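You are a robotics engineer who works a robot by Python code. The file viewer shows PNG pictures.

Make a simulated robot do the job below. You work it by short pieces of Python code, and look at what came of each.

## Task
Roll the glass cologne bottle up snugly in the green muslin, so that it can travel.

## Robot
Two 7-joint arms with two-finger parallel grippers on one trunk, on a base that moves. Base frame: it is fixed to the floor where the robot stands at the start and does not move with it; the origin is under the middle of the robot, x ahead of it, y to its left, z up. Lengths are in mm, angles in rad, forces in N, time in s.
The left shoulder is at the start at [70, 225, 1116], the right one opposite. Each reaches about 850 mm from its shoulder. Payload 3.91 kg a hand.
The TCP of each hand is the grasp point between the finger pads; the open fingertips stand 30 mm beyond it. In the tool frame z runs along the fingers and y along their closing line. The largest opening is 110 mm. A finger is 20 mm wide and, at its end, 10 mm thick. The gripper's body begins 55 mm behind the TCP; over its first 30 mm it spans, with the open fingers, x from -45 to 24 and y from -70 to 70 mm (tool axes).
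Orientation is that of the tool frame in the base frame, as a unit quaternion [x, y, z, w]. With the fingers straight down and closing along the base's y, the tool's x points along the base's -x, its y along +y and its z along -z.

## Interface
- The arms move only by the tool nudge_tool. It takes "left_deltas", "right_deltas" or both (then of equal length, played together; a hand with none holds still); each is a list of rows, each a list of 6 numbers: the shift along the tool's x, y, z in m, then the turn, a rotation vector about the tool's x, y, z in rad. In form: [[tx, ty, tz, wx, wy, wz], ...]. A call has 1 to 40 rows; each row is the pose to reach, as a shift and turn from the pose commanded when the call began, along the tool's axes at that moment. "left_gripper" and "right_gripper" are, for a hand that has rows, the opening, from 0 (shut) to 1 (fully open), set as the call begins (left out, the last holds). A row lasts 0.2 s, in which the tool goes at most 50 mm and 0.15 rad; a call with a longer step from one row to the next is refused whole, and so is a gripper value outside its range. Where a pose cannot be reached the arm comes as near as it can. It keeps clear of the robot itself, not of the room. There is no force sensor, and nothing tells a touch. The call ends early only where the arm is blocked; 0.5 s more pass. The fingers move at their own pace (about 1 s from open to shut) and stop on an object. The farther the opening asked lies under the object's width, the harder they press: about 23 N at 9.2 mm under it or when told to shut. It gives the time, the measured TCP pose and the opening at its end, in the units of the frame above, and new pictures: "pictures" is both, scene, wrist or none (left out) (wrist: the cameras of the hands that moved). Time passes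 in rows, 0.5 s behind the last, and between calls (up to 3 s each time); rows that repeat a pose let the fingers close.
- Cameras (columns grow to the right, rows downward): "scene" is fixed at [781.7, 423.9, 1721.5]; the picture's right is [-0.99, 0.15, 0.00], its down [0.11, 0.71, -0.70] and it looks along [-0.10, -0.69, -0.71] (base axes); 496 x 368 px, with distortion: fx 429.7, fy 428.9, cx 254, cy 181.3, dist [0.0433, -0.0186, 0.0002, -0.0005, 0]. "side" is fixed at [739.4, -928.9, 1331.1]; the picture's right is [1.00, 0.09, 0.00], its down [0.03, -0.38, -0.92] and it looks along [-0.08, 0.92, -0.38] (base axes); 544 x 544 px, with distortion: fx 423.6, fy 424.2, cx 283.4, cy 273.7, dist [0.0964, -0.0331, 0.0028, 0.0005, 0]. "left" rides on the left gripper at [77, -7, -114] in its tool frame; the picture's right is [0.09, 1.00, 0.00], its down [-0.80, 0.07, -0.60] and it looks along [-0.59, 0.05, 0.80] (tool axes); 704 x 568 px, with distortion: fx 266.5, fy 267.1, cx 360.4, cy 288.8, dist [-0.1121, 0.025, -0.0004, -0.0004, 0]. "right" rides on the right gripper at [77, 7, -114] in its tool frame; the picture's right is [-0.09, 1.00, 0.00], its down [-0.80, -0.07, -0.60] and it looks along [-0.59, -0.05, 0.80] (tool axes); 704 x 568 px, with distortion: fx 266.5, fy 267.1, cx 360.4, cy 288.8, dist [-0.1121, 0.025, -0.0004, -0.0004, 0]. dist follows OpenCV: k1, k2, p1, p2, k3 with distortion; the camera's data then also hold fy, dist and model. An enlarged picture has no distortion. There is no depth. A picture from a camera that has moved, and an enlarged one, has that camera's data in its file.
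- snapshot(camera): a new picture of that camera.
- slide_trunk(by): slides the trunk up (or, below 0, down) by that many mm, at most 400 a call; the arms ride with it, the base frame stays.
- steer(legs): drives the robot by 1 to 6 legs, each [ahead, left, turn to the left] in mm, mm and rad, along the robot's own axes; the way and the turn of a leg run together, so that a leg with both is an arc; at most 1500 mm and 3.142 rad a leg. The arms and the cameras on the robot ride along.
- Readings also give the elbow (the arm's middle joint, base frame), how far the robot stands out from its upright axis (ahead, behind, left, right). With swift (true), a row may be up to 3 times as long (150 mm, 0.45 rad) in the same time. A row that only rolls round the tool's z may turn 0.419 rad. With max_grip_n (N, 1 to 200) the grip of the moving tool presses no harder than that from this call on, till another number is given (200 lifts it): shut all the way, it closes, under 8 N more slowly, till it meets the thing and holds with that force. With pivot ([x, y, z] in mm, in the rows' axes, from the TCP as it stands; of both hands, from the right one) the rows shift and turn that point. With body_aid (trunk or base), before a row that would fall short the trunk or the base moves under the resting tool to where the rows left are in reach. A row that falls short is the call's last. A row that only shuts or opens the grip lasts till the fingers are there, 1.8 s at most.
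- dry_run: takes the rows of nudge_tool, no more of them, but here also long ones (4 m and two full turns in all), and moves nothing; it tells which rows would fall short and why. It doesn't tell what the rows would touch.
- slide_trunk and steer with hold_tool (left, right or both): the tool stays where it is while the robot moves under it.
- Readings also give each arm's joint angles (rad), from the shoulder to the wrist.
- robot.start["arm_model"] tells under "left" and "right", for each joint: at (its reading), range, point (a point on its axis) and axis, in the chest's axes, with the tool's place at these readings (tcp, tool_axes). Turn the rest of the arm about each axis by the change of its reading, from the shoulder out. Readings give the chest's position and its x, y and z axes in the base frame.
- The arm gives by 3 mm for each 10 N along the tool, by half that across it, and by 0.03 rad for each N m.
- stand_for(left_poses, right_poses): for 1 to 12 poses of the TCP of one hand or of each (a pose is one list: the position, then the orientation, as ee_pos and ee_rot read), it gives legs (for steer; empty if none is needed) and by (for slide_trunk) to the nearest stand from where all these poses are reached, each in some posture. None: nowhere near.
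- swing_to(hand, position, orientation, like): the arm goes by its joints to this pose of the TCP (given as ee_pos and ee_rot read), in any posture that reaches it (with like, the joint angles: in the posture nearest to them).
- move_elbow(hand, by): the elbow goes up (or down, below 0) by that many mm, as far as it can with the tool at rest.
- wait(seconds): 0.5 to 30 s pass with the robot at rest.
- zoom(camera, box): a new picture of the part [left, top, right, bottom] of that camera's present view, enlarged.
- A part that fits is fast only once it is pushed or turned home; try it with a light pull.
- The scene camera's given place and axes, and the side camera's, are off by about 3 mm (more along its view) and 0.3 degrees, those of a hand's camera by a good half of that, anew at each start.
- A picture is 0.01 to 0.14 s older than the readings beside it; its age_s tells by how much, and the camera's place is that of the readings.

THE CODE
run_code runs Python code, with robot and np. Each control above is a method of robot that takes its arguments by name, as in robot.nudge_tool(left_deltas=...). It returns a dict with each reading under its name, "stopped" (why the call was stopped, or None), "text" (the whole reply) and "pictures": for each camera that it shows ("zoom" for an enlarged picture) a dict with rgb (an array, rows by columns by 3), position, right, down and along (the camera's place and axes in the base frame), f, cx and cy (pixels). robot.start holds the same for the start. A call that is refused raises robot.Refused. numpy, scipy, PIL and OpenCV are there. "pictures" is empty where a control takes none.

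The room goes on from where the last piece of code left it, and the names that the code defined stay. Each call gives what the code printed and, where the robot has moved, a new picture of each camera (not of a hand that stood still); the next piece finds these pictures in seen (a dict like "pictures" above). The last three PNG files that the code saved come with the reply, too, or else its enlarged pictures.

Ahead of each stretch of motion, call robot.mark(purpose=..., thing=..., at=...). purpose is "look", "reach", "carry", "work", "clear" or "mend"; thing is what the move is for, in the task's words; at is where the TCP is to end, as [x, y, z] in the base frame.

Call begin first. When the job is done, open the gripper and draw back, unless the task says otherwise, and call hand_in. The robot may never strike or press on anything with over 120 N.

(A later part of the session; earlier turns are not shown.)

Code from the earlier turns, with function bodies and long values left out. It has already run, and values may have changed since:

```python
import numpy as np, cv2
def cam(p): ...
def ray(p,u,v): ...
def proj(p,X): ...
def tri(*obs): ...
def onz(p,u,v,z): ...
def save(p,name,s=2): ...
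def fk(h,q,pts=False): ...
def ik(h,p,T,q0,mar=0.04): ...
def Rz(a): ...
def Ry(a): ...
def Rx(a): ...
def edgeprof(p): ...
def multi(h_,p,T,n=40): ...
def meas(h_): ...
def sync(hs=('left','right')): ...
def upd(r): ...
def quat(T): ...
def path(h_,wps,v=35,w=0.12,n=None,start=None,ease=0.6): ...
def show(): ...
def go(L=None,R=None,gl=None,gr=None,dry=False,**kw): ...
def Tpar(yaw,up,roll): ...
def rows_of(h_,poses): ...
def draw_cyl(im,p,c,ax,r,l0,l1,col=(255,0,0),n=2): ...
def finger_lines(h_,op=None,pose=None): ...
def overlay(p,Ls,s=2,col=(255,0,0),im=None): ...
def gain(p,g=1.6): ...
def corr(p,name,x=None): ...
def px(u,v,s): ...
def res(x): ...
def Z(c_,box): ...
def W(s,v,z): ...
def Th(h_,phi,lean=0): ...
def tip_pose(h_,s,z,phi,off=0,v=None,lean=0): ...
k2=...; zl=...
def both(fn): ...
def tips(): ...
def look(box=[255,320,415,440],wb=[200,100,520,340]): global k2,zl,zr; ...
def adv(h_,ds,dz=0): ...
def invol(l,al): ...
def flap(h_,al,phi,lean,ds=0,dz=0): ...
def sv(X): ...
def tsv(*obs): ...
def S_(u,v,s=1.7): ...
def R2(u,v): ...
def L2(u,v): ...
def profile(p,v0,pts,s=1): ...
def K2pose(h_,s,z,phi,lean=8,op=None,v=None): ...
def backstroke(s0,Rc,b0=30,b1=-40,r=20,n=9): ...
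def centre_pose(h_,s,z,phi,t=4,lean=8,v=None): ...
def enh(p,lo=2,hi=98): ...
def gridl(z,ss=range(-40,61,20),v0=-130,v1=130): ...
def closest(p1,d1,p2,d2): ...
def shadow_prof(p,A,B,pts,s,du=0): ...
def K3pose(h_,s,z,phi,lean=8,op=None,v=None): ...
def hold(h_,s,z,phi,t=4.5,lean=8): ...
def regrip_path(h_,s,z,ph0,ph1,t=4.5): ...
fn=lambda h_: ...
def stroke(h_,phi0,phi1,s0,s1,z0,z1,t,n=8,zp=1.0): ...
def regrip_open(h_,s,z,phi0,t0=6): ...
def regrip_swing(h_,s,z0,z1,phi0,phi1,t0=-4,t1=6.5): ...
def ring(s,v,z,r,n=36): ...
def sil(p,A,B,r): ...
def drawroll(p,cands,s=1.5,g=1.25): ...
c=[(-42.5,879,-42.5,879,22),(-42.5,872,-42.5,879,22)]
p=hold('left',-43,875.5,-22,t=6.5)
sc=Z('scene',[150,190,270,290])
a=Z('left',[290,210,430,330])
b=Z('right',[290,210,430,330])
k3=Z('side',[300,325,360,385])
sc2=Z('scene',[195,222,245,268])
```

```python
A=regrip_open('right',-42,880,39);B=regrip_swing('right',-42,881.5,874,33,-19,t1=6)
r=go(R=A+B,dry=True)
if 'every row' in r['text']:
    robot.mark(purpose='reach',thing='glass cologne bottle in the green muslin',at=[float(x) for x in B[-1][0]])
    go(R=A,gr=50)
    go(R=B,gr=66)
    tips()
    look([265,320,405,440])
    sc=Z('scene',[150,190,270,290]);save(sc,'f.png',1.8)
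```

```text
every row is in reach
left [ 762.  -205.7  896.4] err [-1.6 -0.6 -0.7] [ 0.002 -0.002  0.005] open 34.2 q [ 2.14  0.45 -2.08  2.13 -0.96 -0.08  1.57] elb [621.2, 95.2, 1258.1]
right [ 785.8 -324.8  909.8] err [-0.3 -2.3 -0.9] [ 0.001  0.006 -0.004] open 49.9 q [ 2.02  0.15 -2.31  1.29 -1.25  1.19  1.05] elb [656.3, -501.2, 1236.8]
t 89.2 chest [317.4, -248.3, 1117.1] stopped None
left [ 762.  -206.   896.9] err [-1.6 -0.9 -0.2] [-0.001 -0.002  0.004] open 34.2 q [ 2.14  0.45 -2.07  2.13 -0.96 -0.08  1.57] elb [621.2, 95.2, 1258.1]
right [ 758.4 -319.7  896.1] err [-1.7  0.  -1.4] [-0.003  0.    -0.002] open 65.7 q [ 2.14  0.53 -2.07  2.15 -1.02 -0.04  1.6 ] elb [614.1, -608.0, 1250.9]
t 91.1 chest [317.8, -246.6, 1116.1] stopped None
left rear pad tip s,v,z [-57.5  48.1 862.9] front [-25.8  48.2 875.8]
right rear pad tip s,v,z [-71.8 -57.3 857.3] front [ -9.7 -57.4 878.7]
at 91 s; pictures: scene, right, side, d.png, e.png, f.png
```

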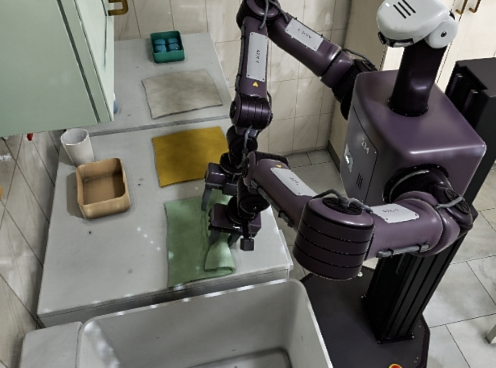

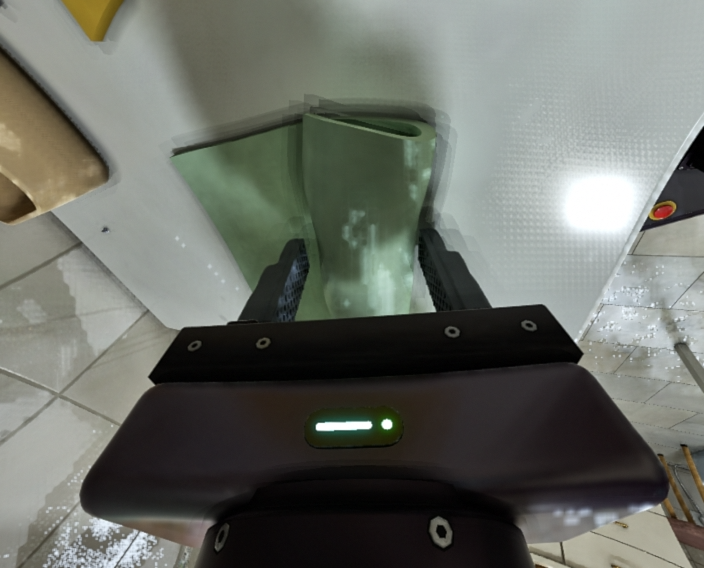

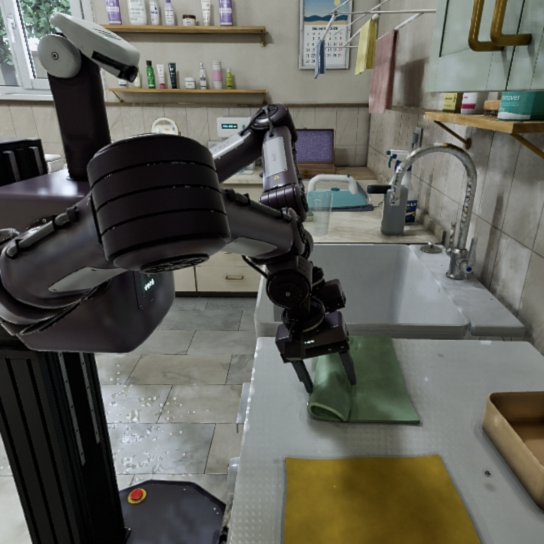

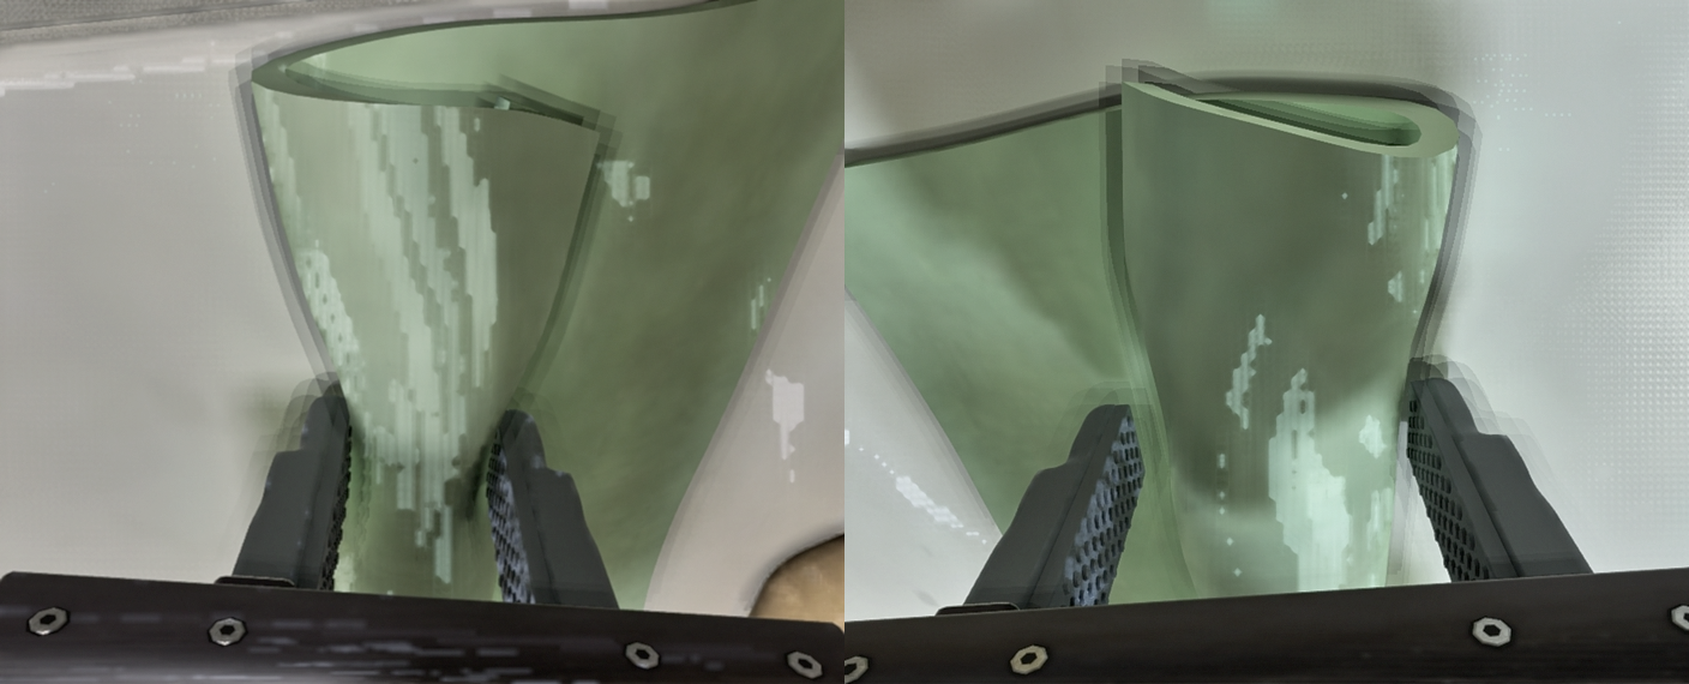

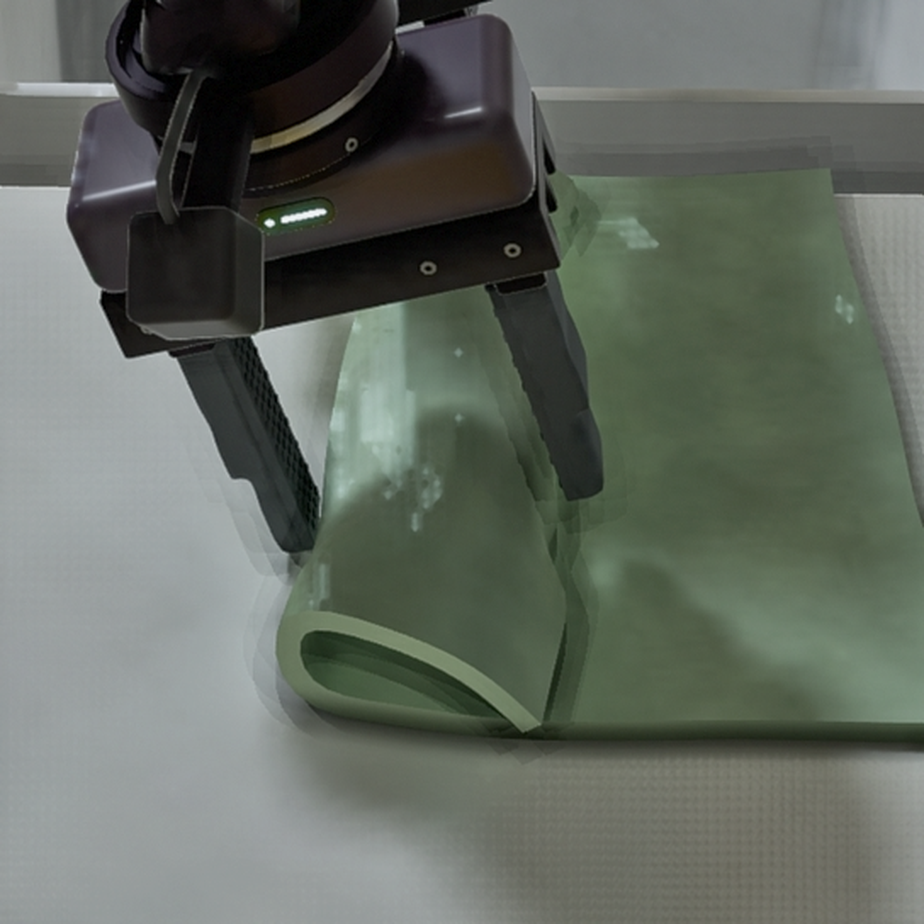

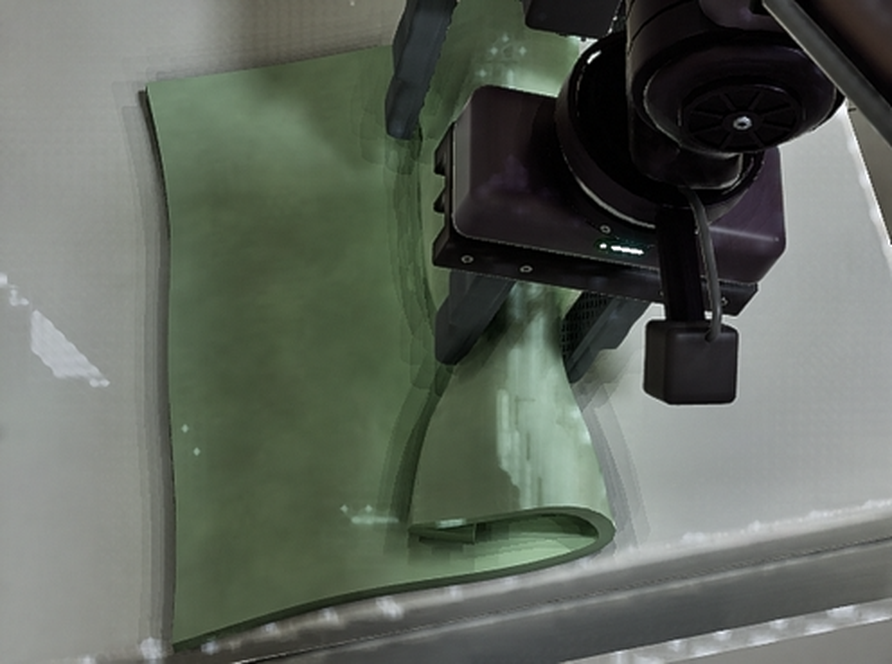

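```python
c=[(-44,875.5,-42,872,22)]
a=Z('right',[270,190,440,330])
q=gain(a,1.6);im=overlay(q,sil(a,W(-42,-78,872),W(-42,-20,872),22),s=1.6);save(im,'d.png',1)
k3=Z('side',[300,365,370,430]);im=overlay(gain(k3,1.6),sil(k3,W(-42,-78,872),W(-42,-20,872),22)+ring(-42,-78,872,16),s=1.7);save(im,'e.png',1)
sc2=Z('scene',[190,185,240,235]);save(gain(sc2,1.7),'f.png',1.8)
```

```text
at 91 s; pictures: d.png, e.png, f.png
```

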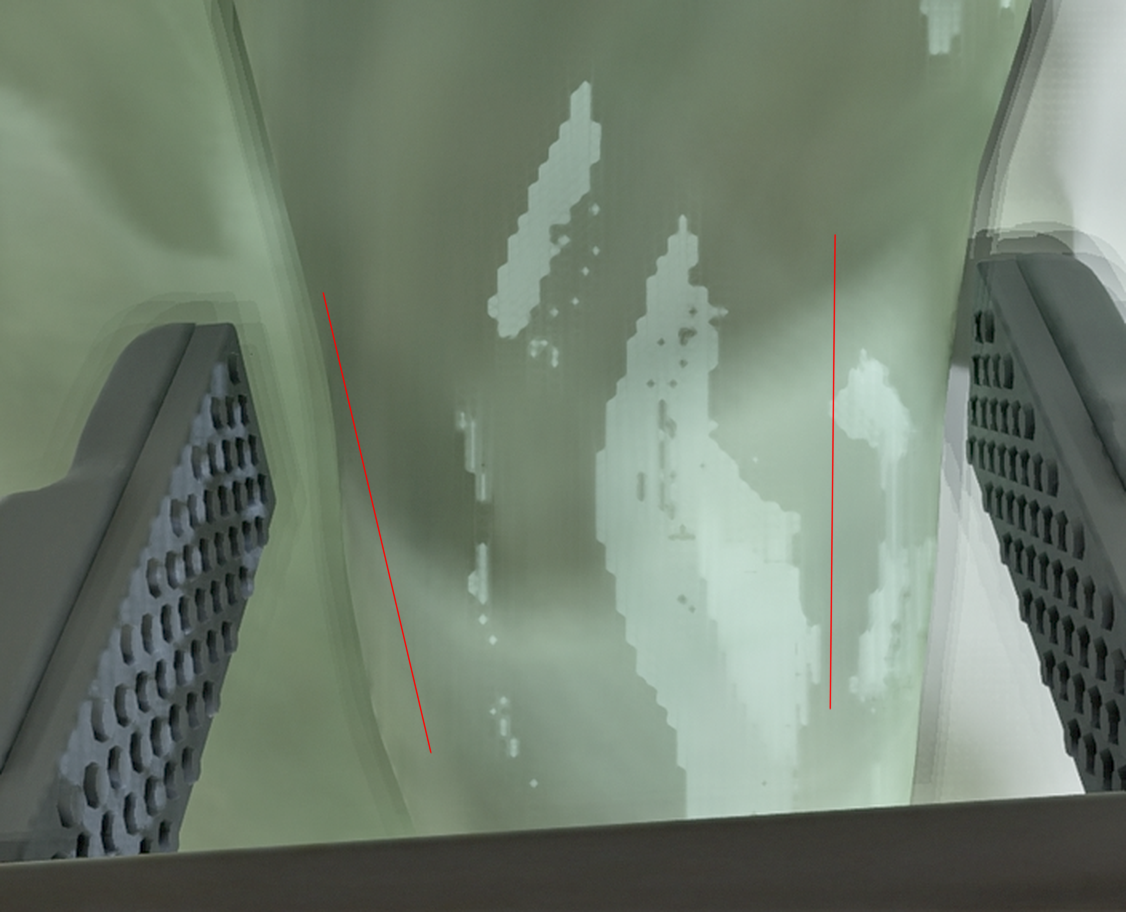

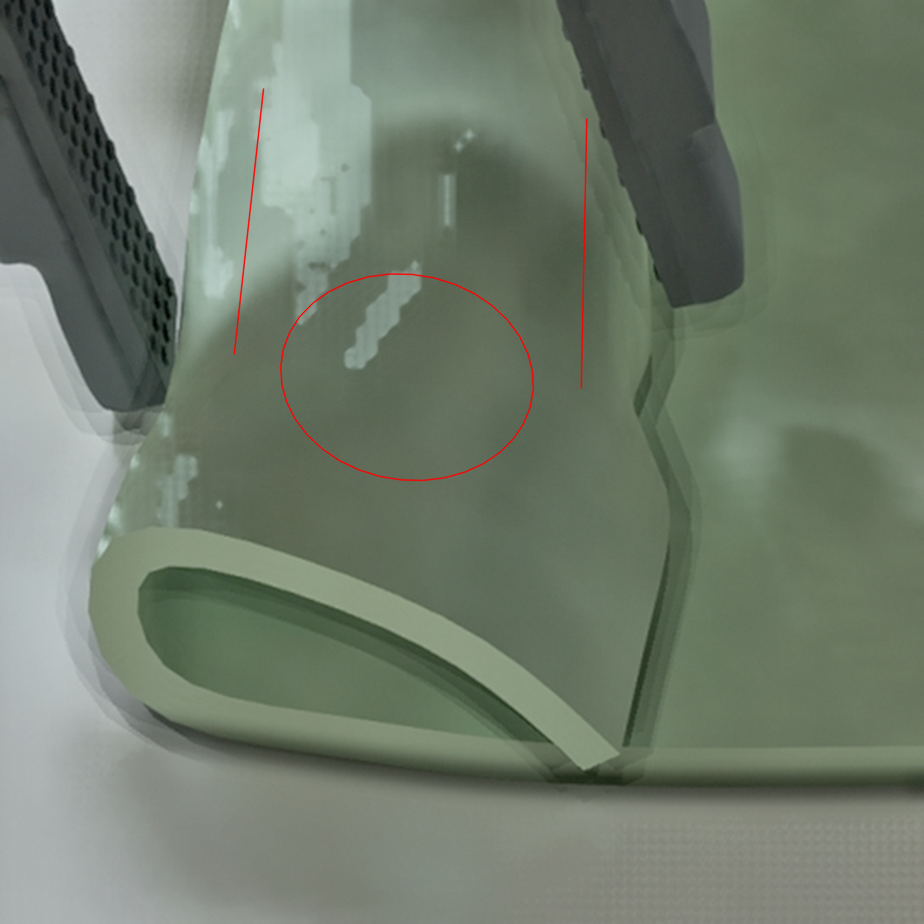

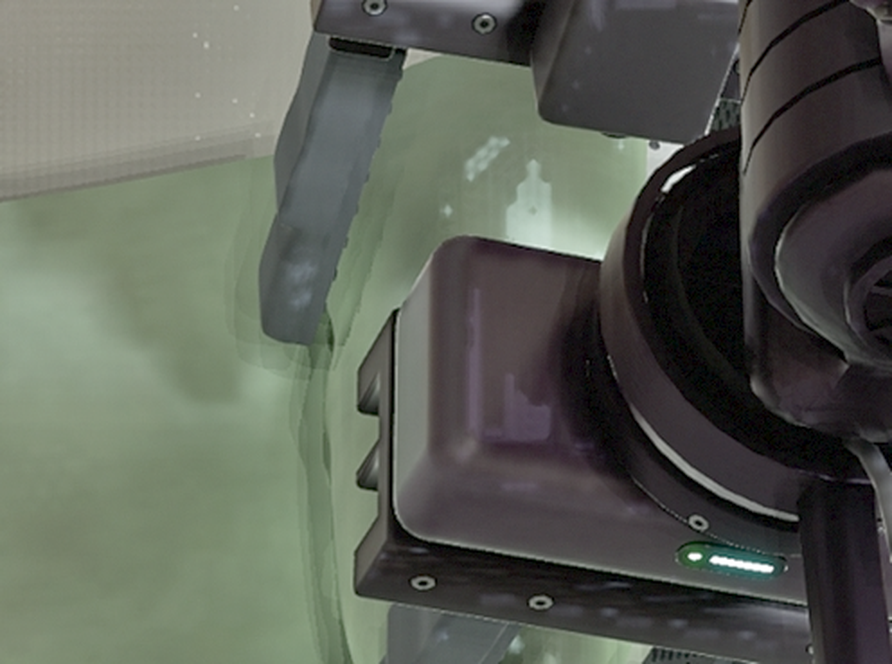

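```python
p=hold('right',-43,872.8,-19,t=6)
robot.mark(purpose='reach',thing='glass cologne bottle in the green muslin',at=[float(x) for x in p[0]])
go(R=[p],gr=0,max_grip_n=18)
tips()
look([265,320,405,440])
sc=Z('scene',[150,190,270,290]);save(sc,'f.png',1.8)
```

```text
left [ 761.9 -206.1  896.9] err [-1.7 -1.  -0.2] [-0.    -0.002  0.   ] open 34.2 q [ 2.14  0.45 -2.07  2.13 -0.96 -0.08  1.56] elb [621.2, 95.2, 1258.1]
right [ 758.7 -320.2  893.9] err [-0.4 -0.5 -2.4] [ 0.003  0.003 -0.002] open 37.0 q [ 2.14  0.54 -2.07  2.15 -1.02 -0.04  1.6 ] elb [612.9, -609.7, 1252.7]
t 92.4 chest [317.9, -246.8, 1116.1] stopped None
left rear pad tip s,v,z [-57.6  48.  862.9] front [-25.9  48.  875.8]
right rear pad tip s,v,z [-58.1 -57.6 859.8] front [-23.  -57.7 871.7]
at 92 s; pictures: scene, right, side, d.png, e.png, f.png
```

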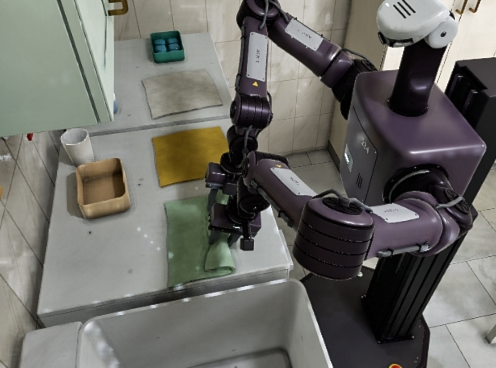

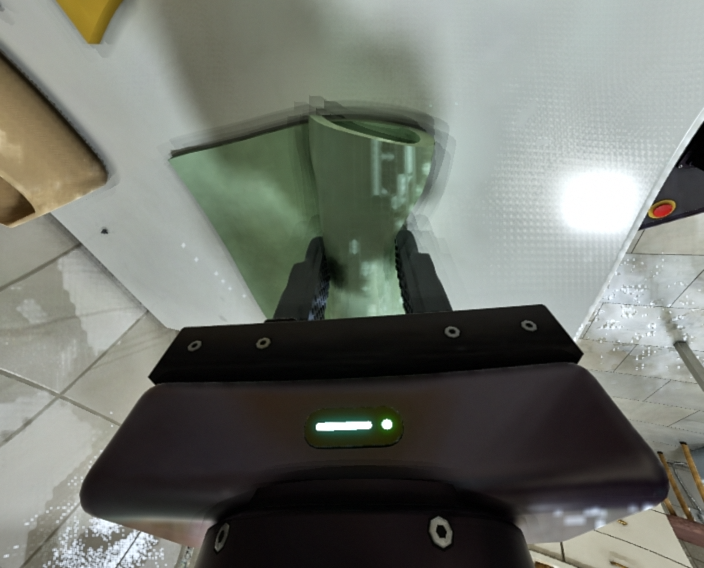

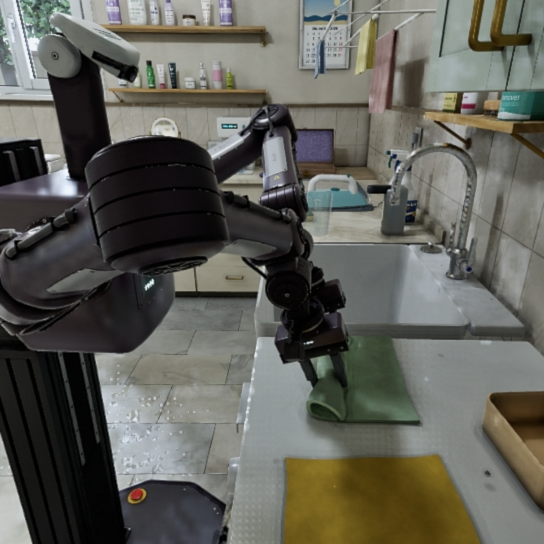

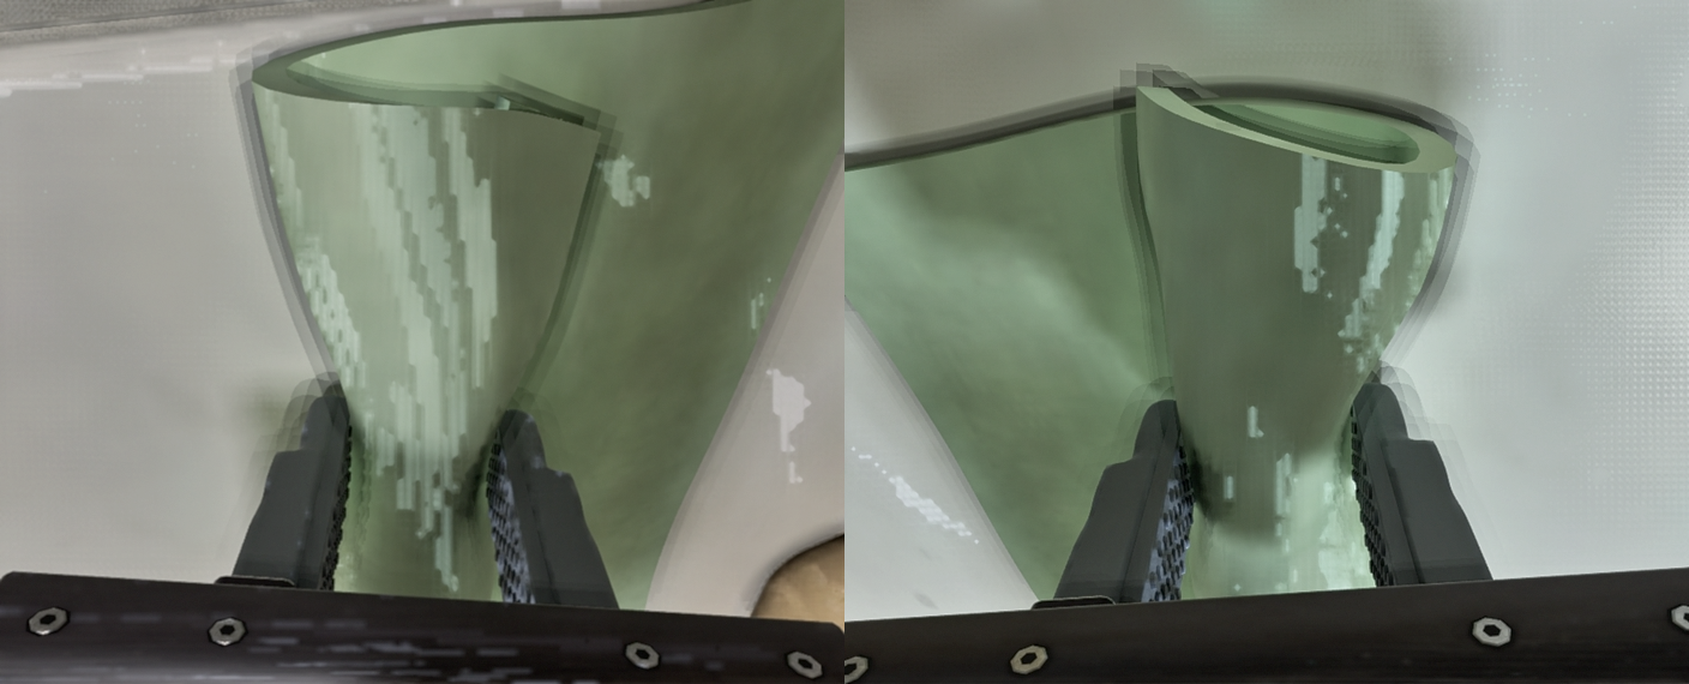

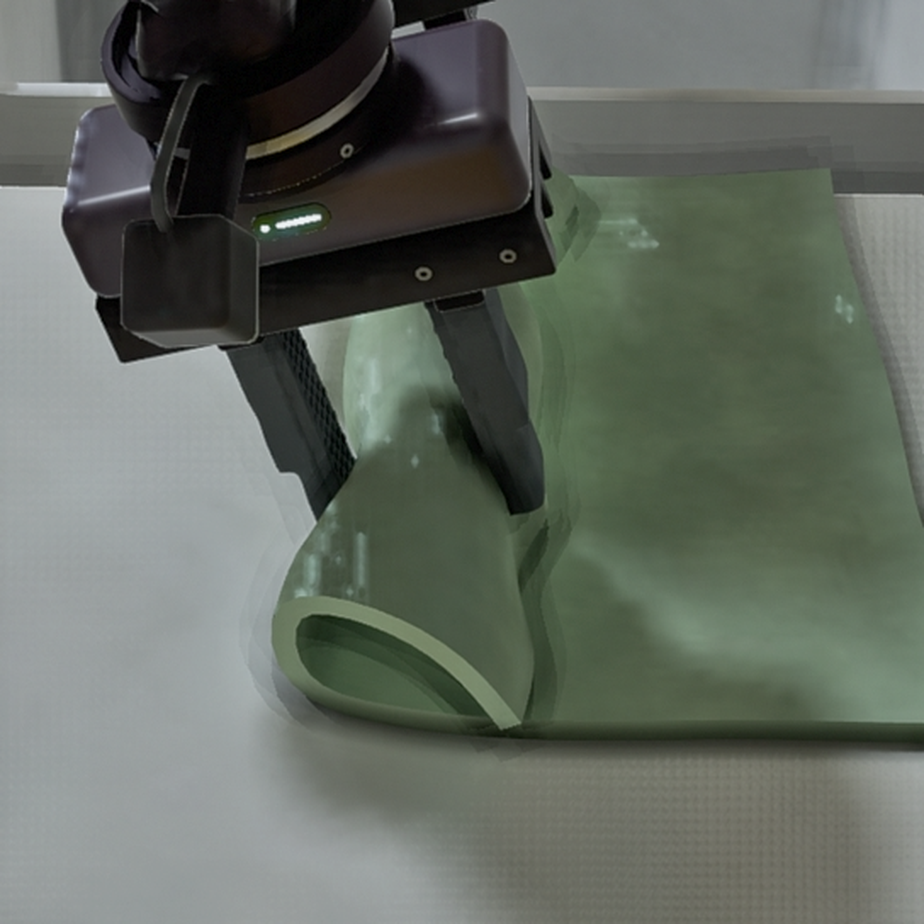

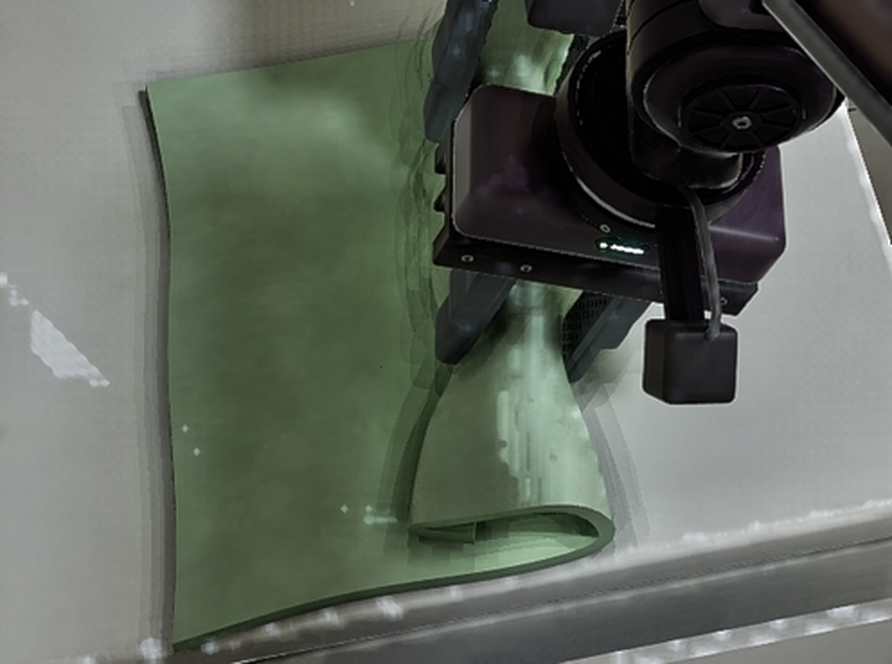

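```python
G={'left':dict(phi=-22,z=875.5,t=6.5,top=884.5,end=880.5),'right':dict(phi=-19,z=872.8,t=6,top=889,end=882)}
def st2(h_,seq):
    g=G[h_];return [hold(h_,s,(g['z']+(g['top']-g['z'])*a if a<=1 else g['top']+(g['end']-g['top'])*(a-1)),g['phi']+d,t=g['t']) for s,d,a in seq]
S2a=[(-43,1,0.2),(-43,5,0.55),(-43,12,0.85),(-43,19.5,1),(-43,26,1)]
S2b=[(-43,31,1.0),(-43,38.5,1.15),(-43,46,1.4),(-43,53,1.7),(-43,58.5,1.92),(-43,61,2.0)]
r=go(**both(lambda h_:st2(h_,S2a+S2b)),dry=True)
if 'every row' in r['text']:
    P=both(lambda h_:st2(h_,S2a))
    robot.mark(purpose='work',thing='glass cologne bottle in the green muslin',at=[float(x) for x in P['R'][-1][0]])
    go(**P)
    tips()
    look([265,320,405,440])
    sc=Z('scene',[150,190,270,290]);save(sc,'f.png',1.8)
```

```text
every row is in reach
left [ 772.1 -206.3  906.1] err [-1.9 -0.6 -1.6] [0.005 0.003 0.002] open 34.4 q [ 2.1   0.37 -2.07  1.77 -1.05  0.52  1.38] elb [636.7, 68.3, 1253.3]
right [ 768.  -319.8  913.1] err [-1.7  0.4 -0.5] [-0.006  0.003 -0.007] open 37.1 q [ 2.1   0.46 -2.06  1.8  -1.11  0.55  1.42] elb [628.6, -589.7, 1248.0]
t 94.0 chest [318.8, -248.1, 1117.9] stopped None
left rear pad tip s,v,z [-62.   48.5 877.7] front [-27.7  48.5 875.2]
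right rear pad tip s,v,z [-62.9 -56.9 885.9] front [-26.1 -57.1 881.3]
at 94 s; pictures: scene, right, left, side, d.png, e.png, f.png
```

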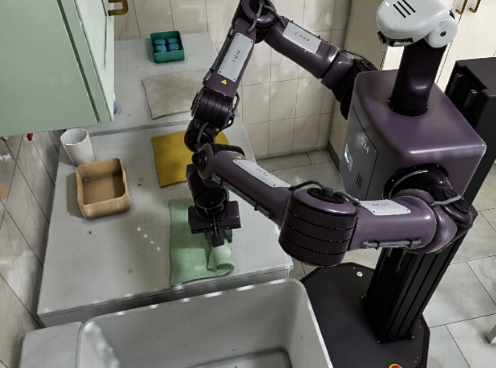

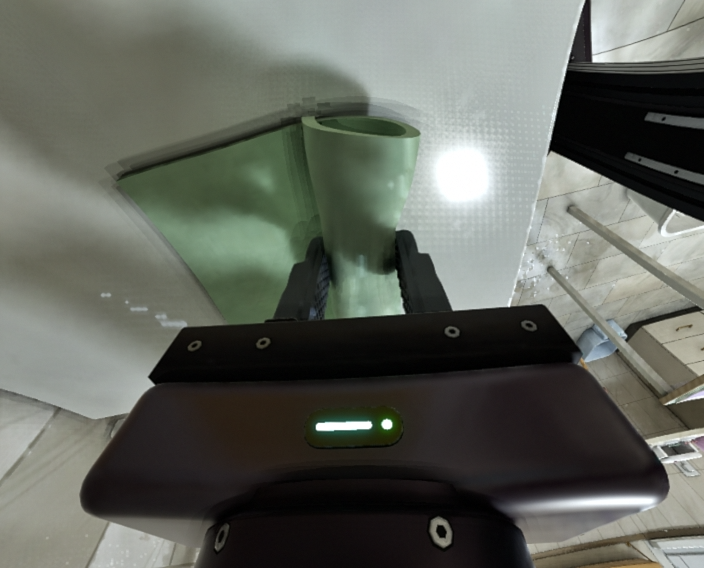

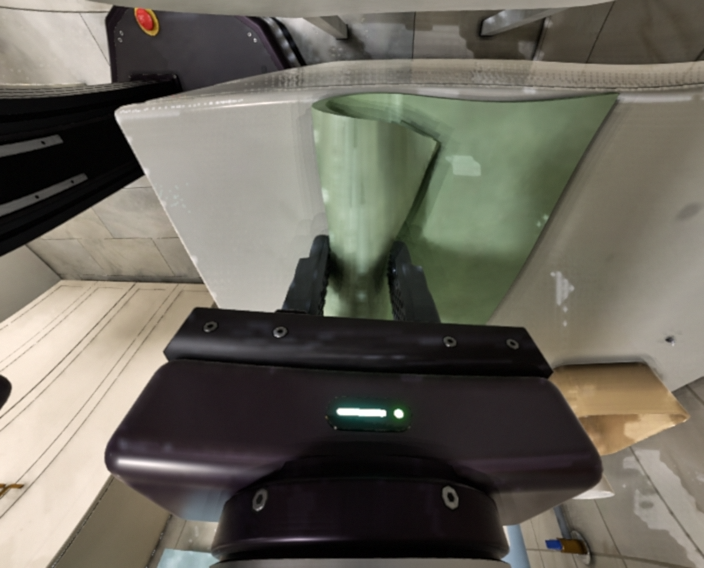

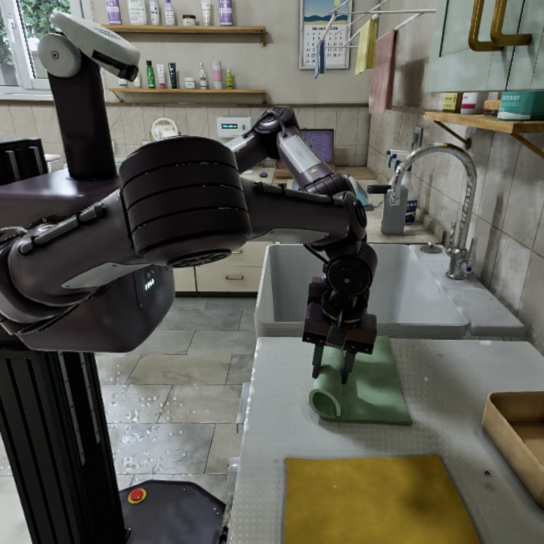

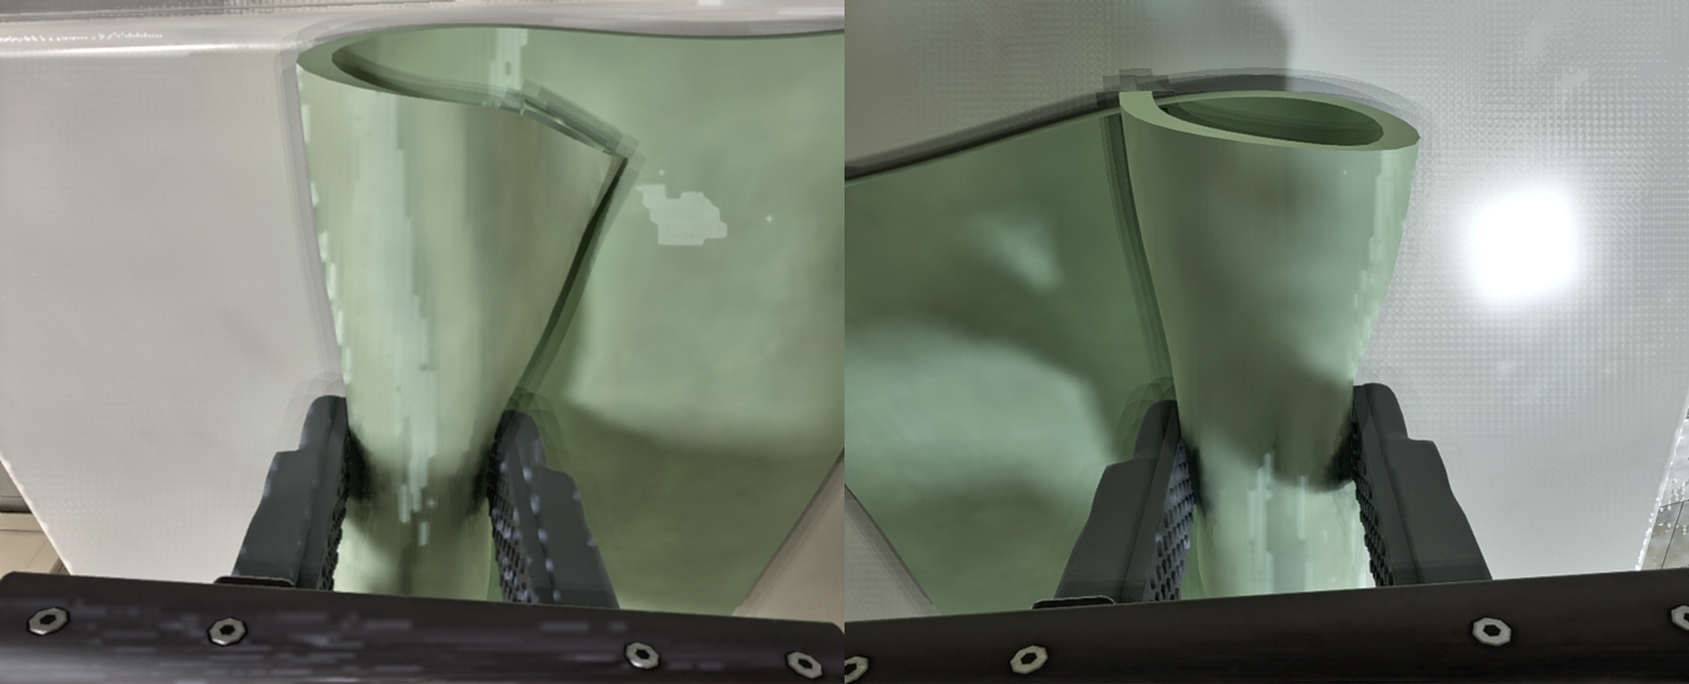

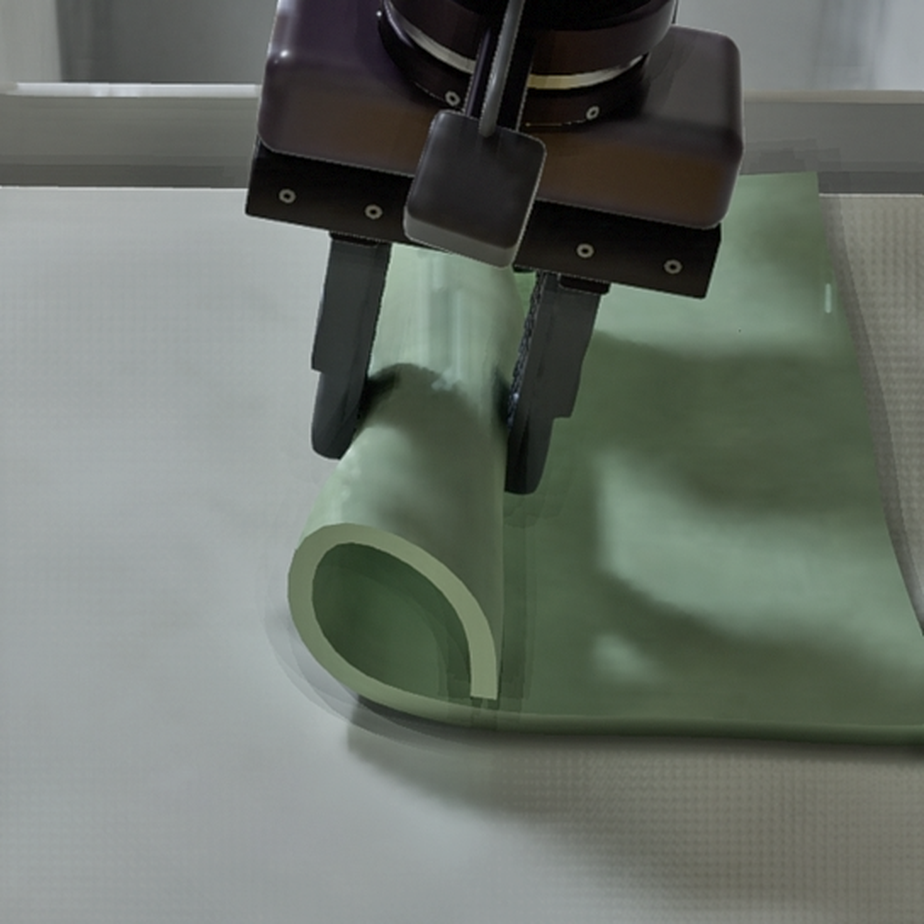

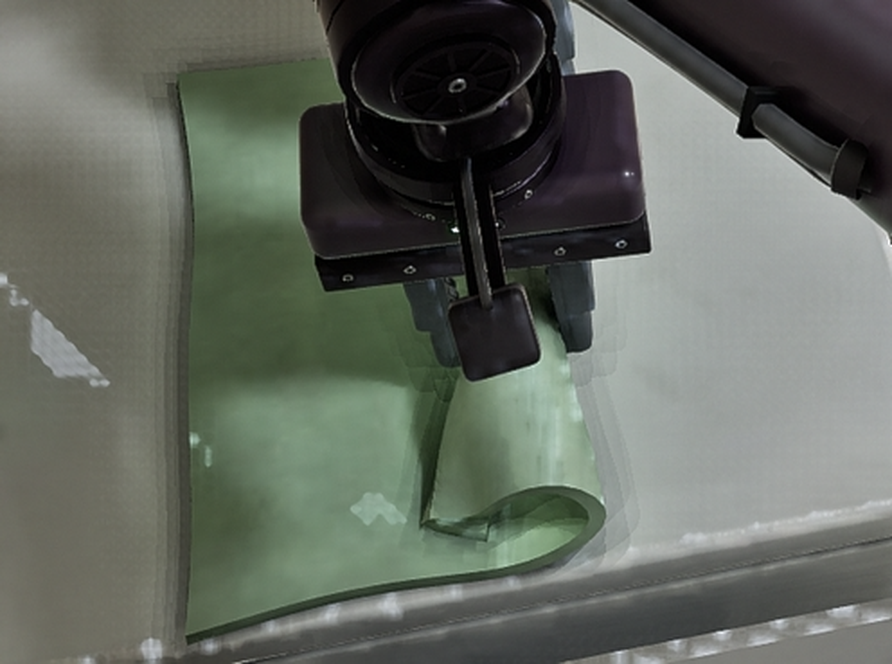

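```python
P=both(lambda h_:st2(h_,S2b))
robot.mark(purpose='work',thing='glass cologne bottle in the green muslin',at=[float(x) for x in P['R'][-1][0]])
go(**P)
tips()
look([265,320,405,440])
sc=Z('scene',[150,190,270,290]);save(sc,'f.png',1.8)
```

```text
left [ 785.3 -209.4  898.7] err [-1.7 -3.1  0.1] [ 0.003 -0.008 -0.002] open 34.3 q [ 2.01 -0.1  -2.51  1.13 -1.14  1.46  1.  ] elb [662.3, -62.2, 1226.7]
right [ 781.9 -321.3  899.3] err [-0.8 -0.4 -1.4] [-0.006 -0.002 -0.007] open 37.1 q [ 2.    0.01 -2.5   1.18 -1.2   1.45  0.99] elb [663.3, -463.1, 1226.3]
t 95.8 chest [316.8, -247.4, 1115.5] stopped None
left rear pad tip s,v,z [-61.3  46.1 886.1] front [-34.5  46.1 864.8]
right rear pad tip s,v,z [-60.5 -57.4 889.5] front [-32.9 -57.8 864.8]
at 96 s; pictures: scene, right, left, side, d.png, e.png, f.png
```

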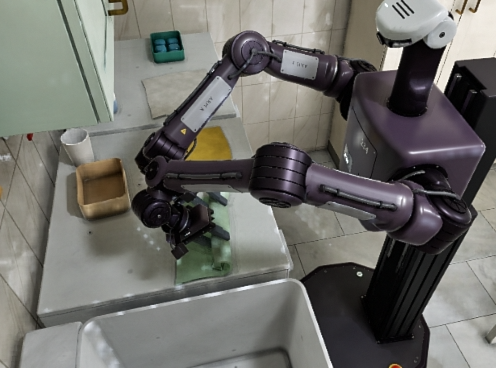

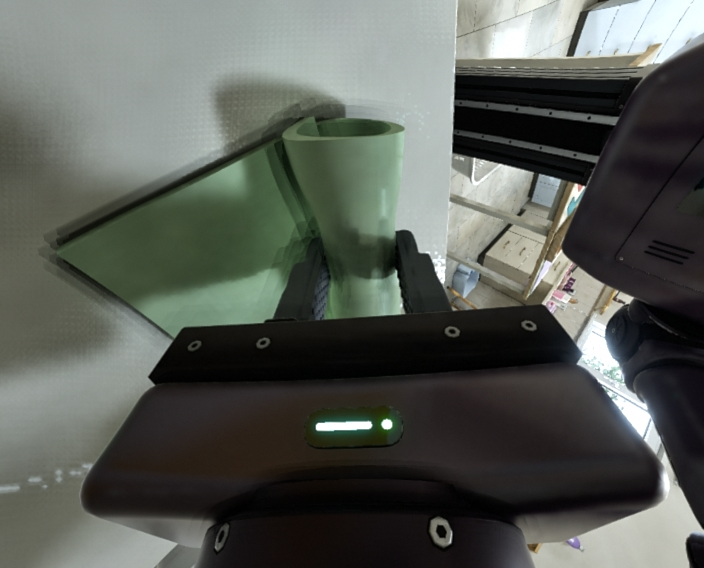

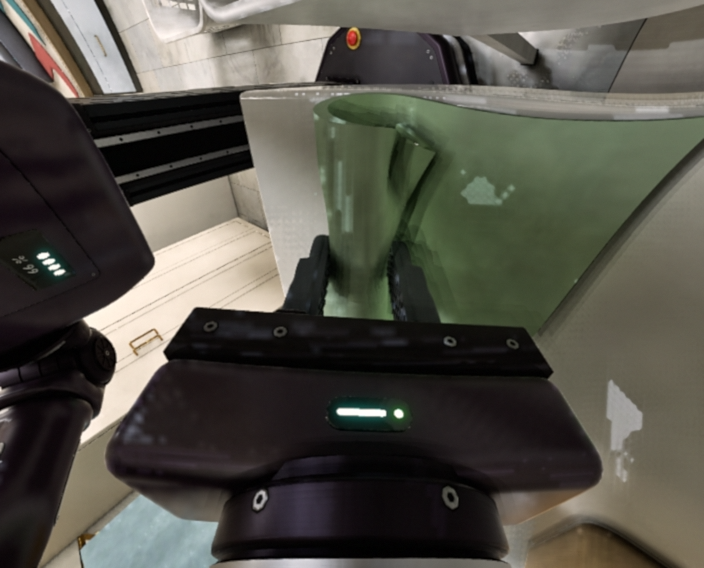

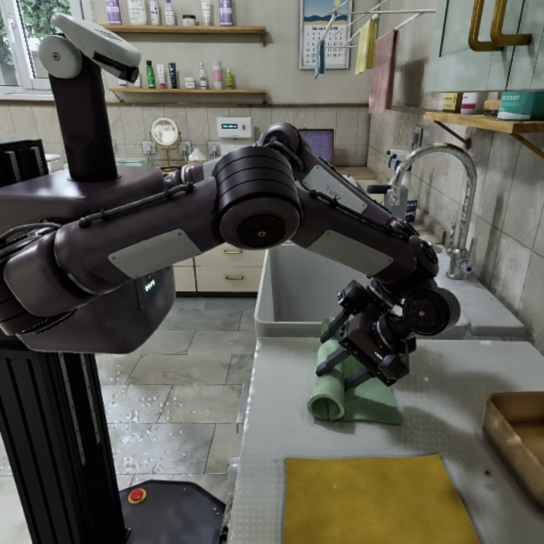

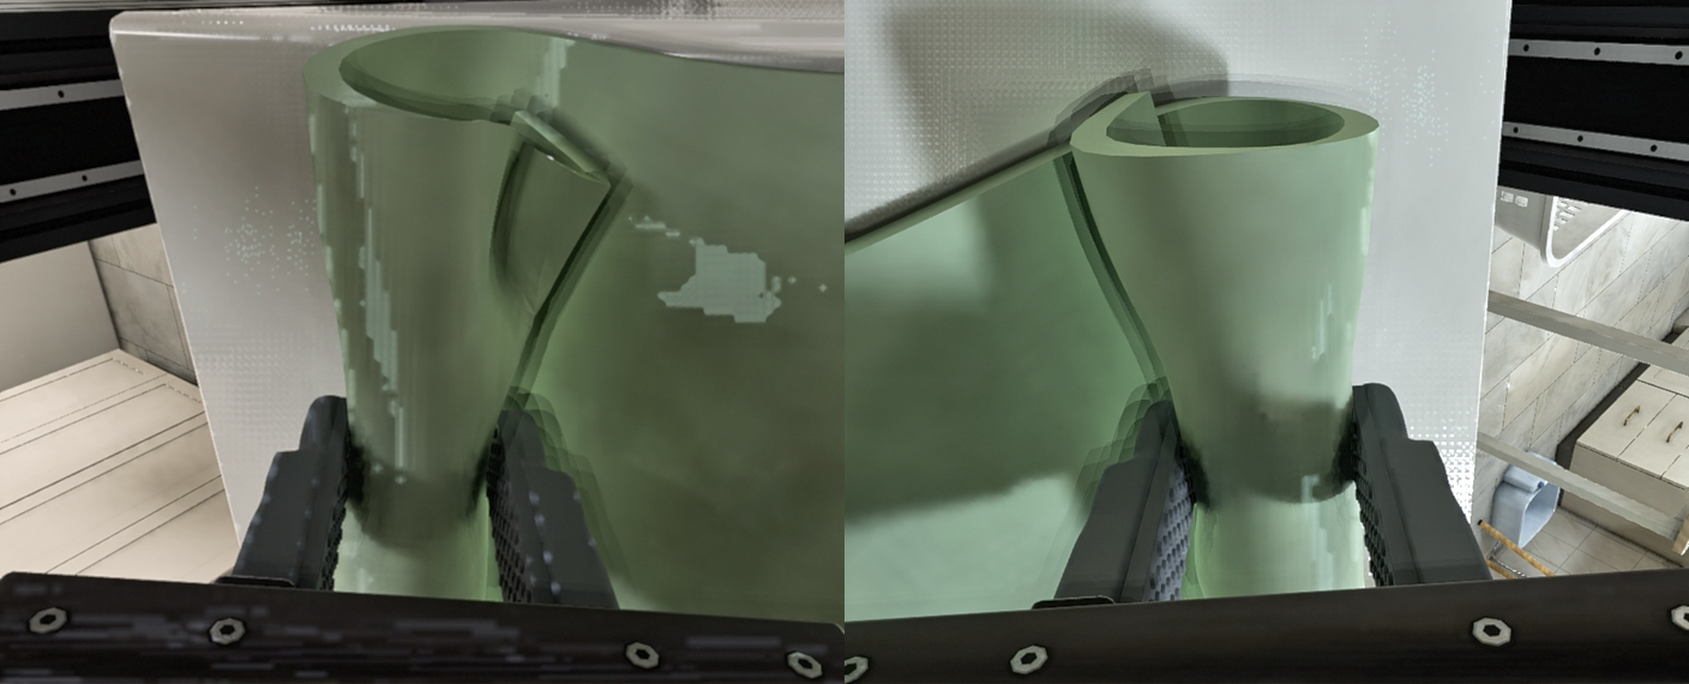

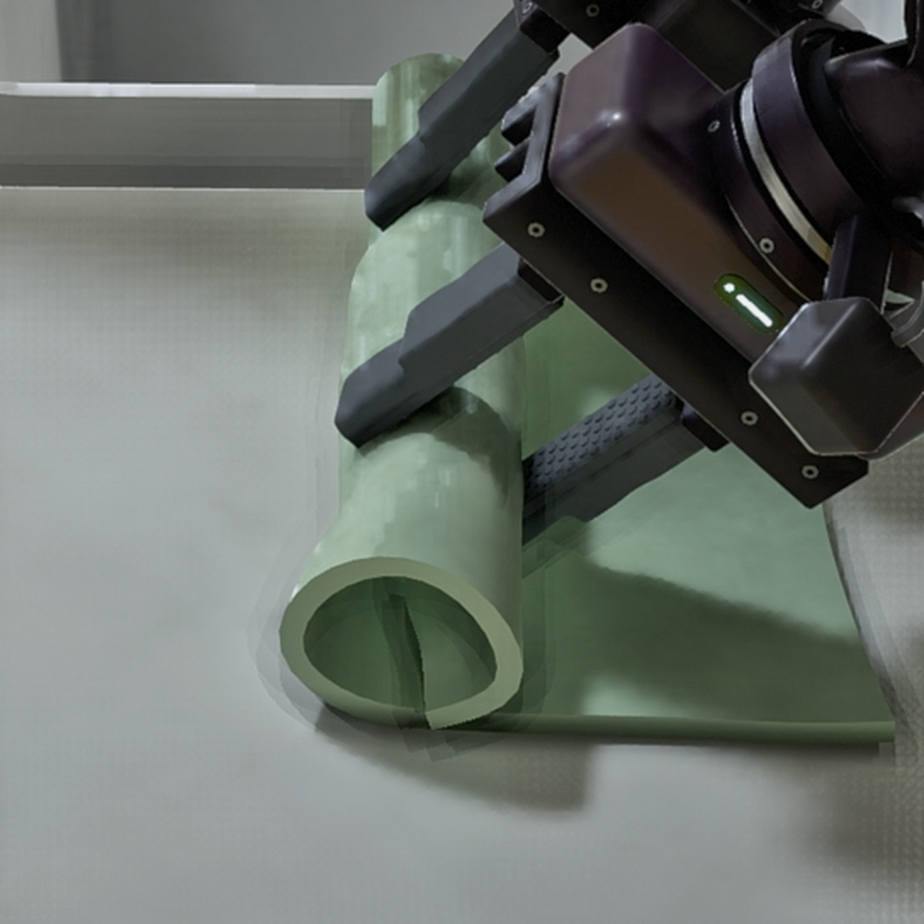

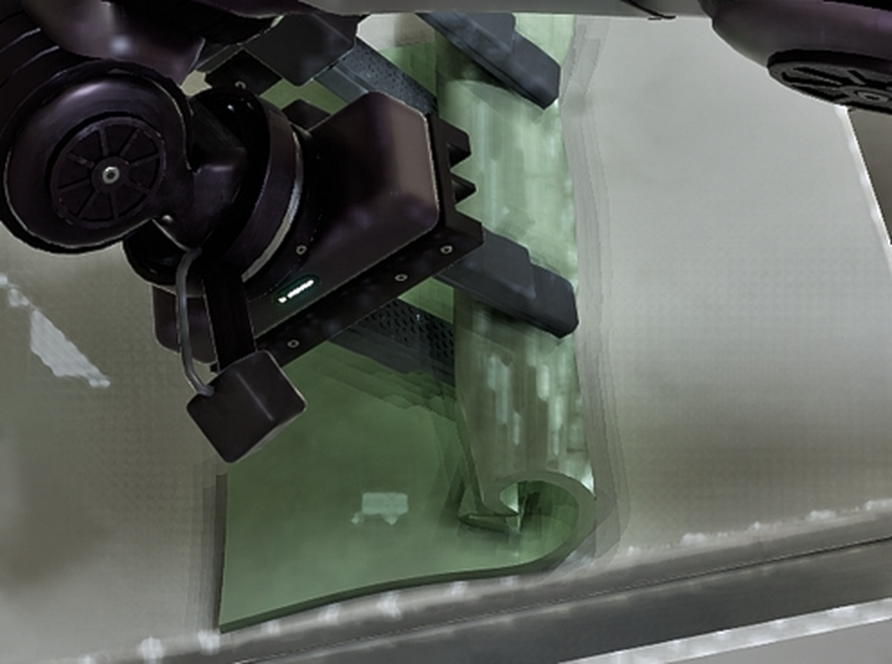

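```python
for u,v,z in [(430,722,858),(423,660,861),(405,597,862),(893,725,856),(826,510,856)]:
    print((u,v),sv(onz(*S_(u,v),z)))
for u,v in [(220,626),(226,475)]:
    print('scene',sv(onz(sc,*px(u,v,1.8),856)))
k3=Z('side',[300,385,352,437]);save(gain(k3,1.9),'e.png',1.7)
sc2=Z('scene',[200,245,240,280]);save(gain(sc2,1.7),'f.png',1.8)
a=Z('left',[300,80,460,220]);save(gain(a,1.6),'d.png',1.3)
```

```text
(430, 722) [ -40.3 -130.1  858. ]
(423, 660) [ -43. -112.  861.]
(405, 597) [-48.4 -90.3 862. ]
(893, 725) [  69.6 -113.1  856. ]
(826, 510) [ 60.7 -31.6 856. ]
scene [ 61.  144.9 856. ]
scene [ 60.7  83.2 856. ]
at 96 s; pictures: e.png, f.png, d.png
```

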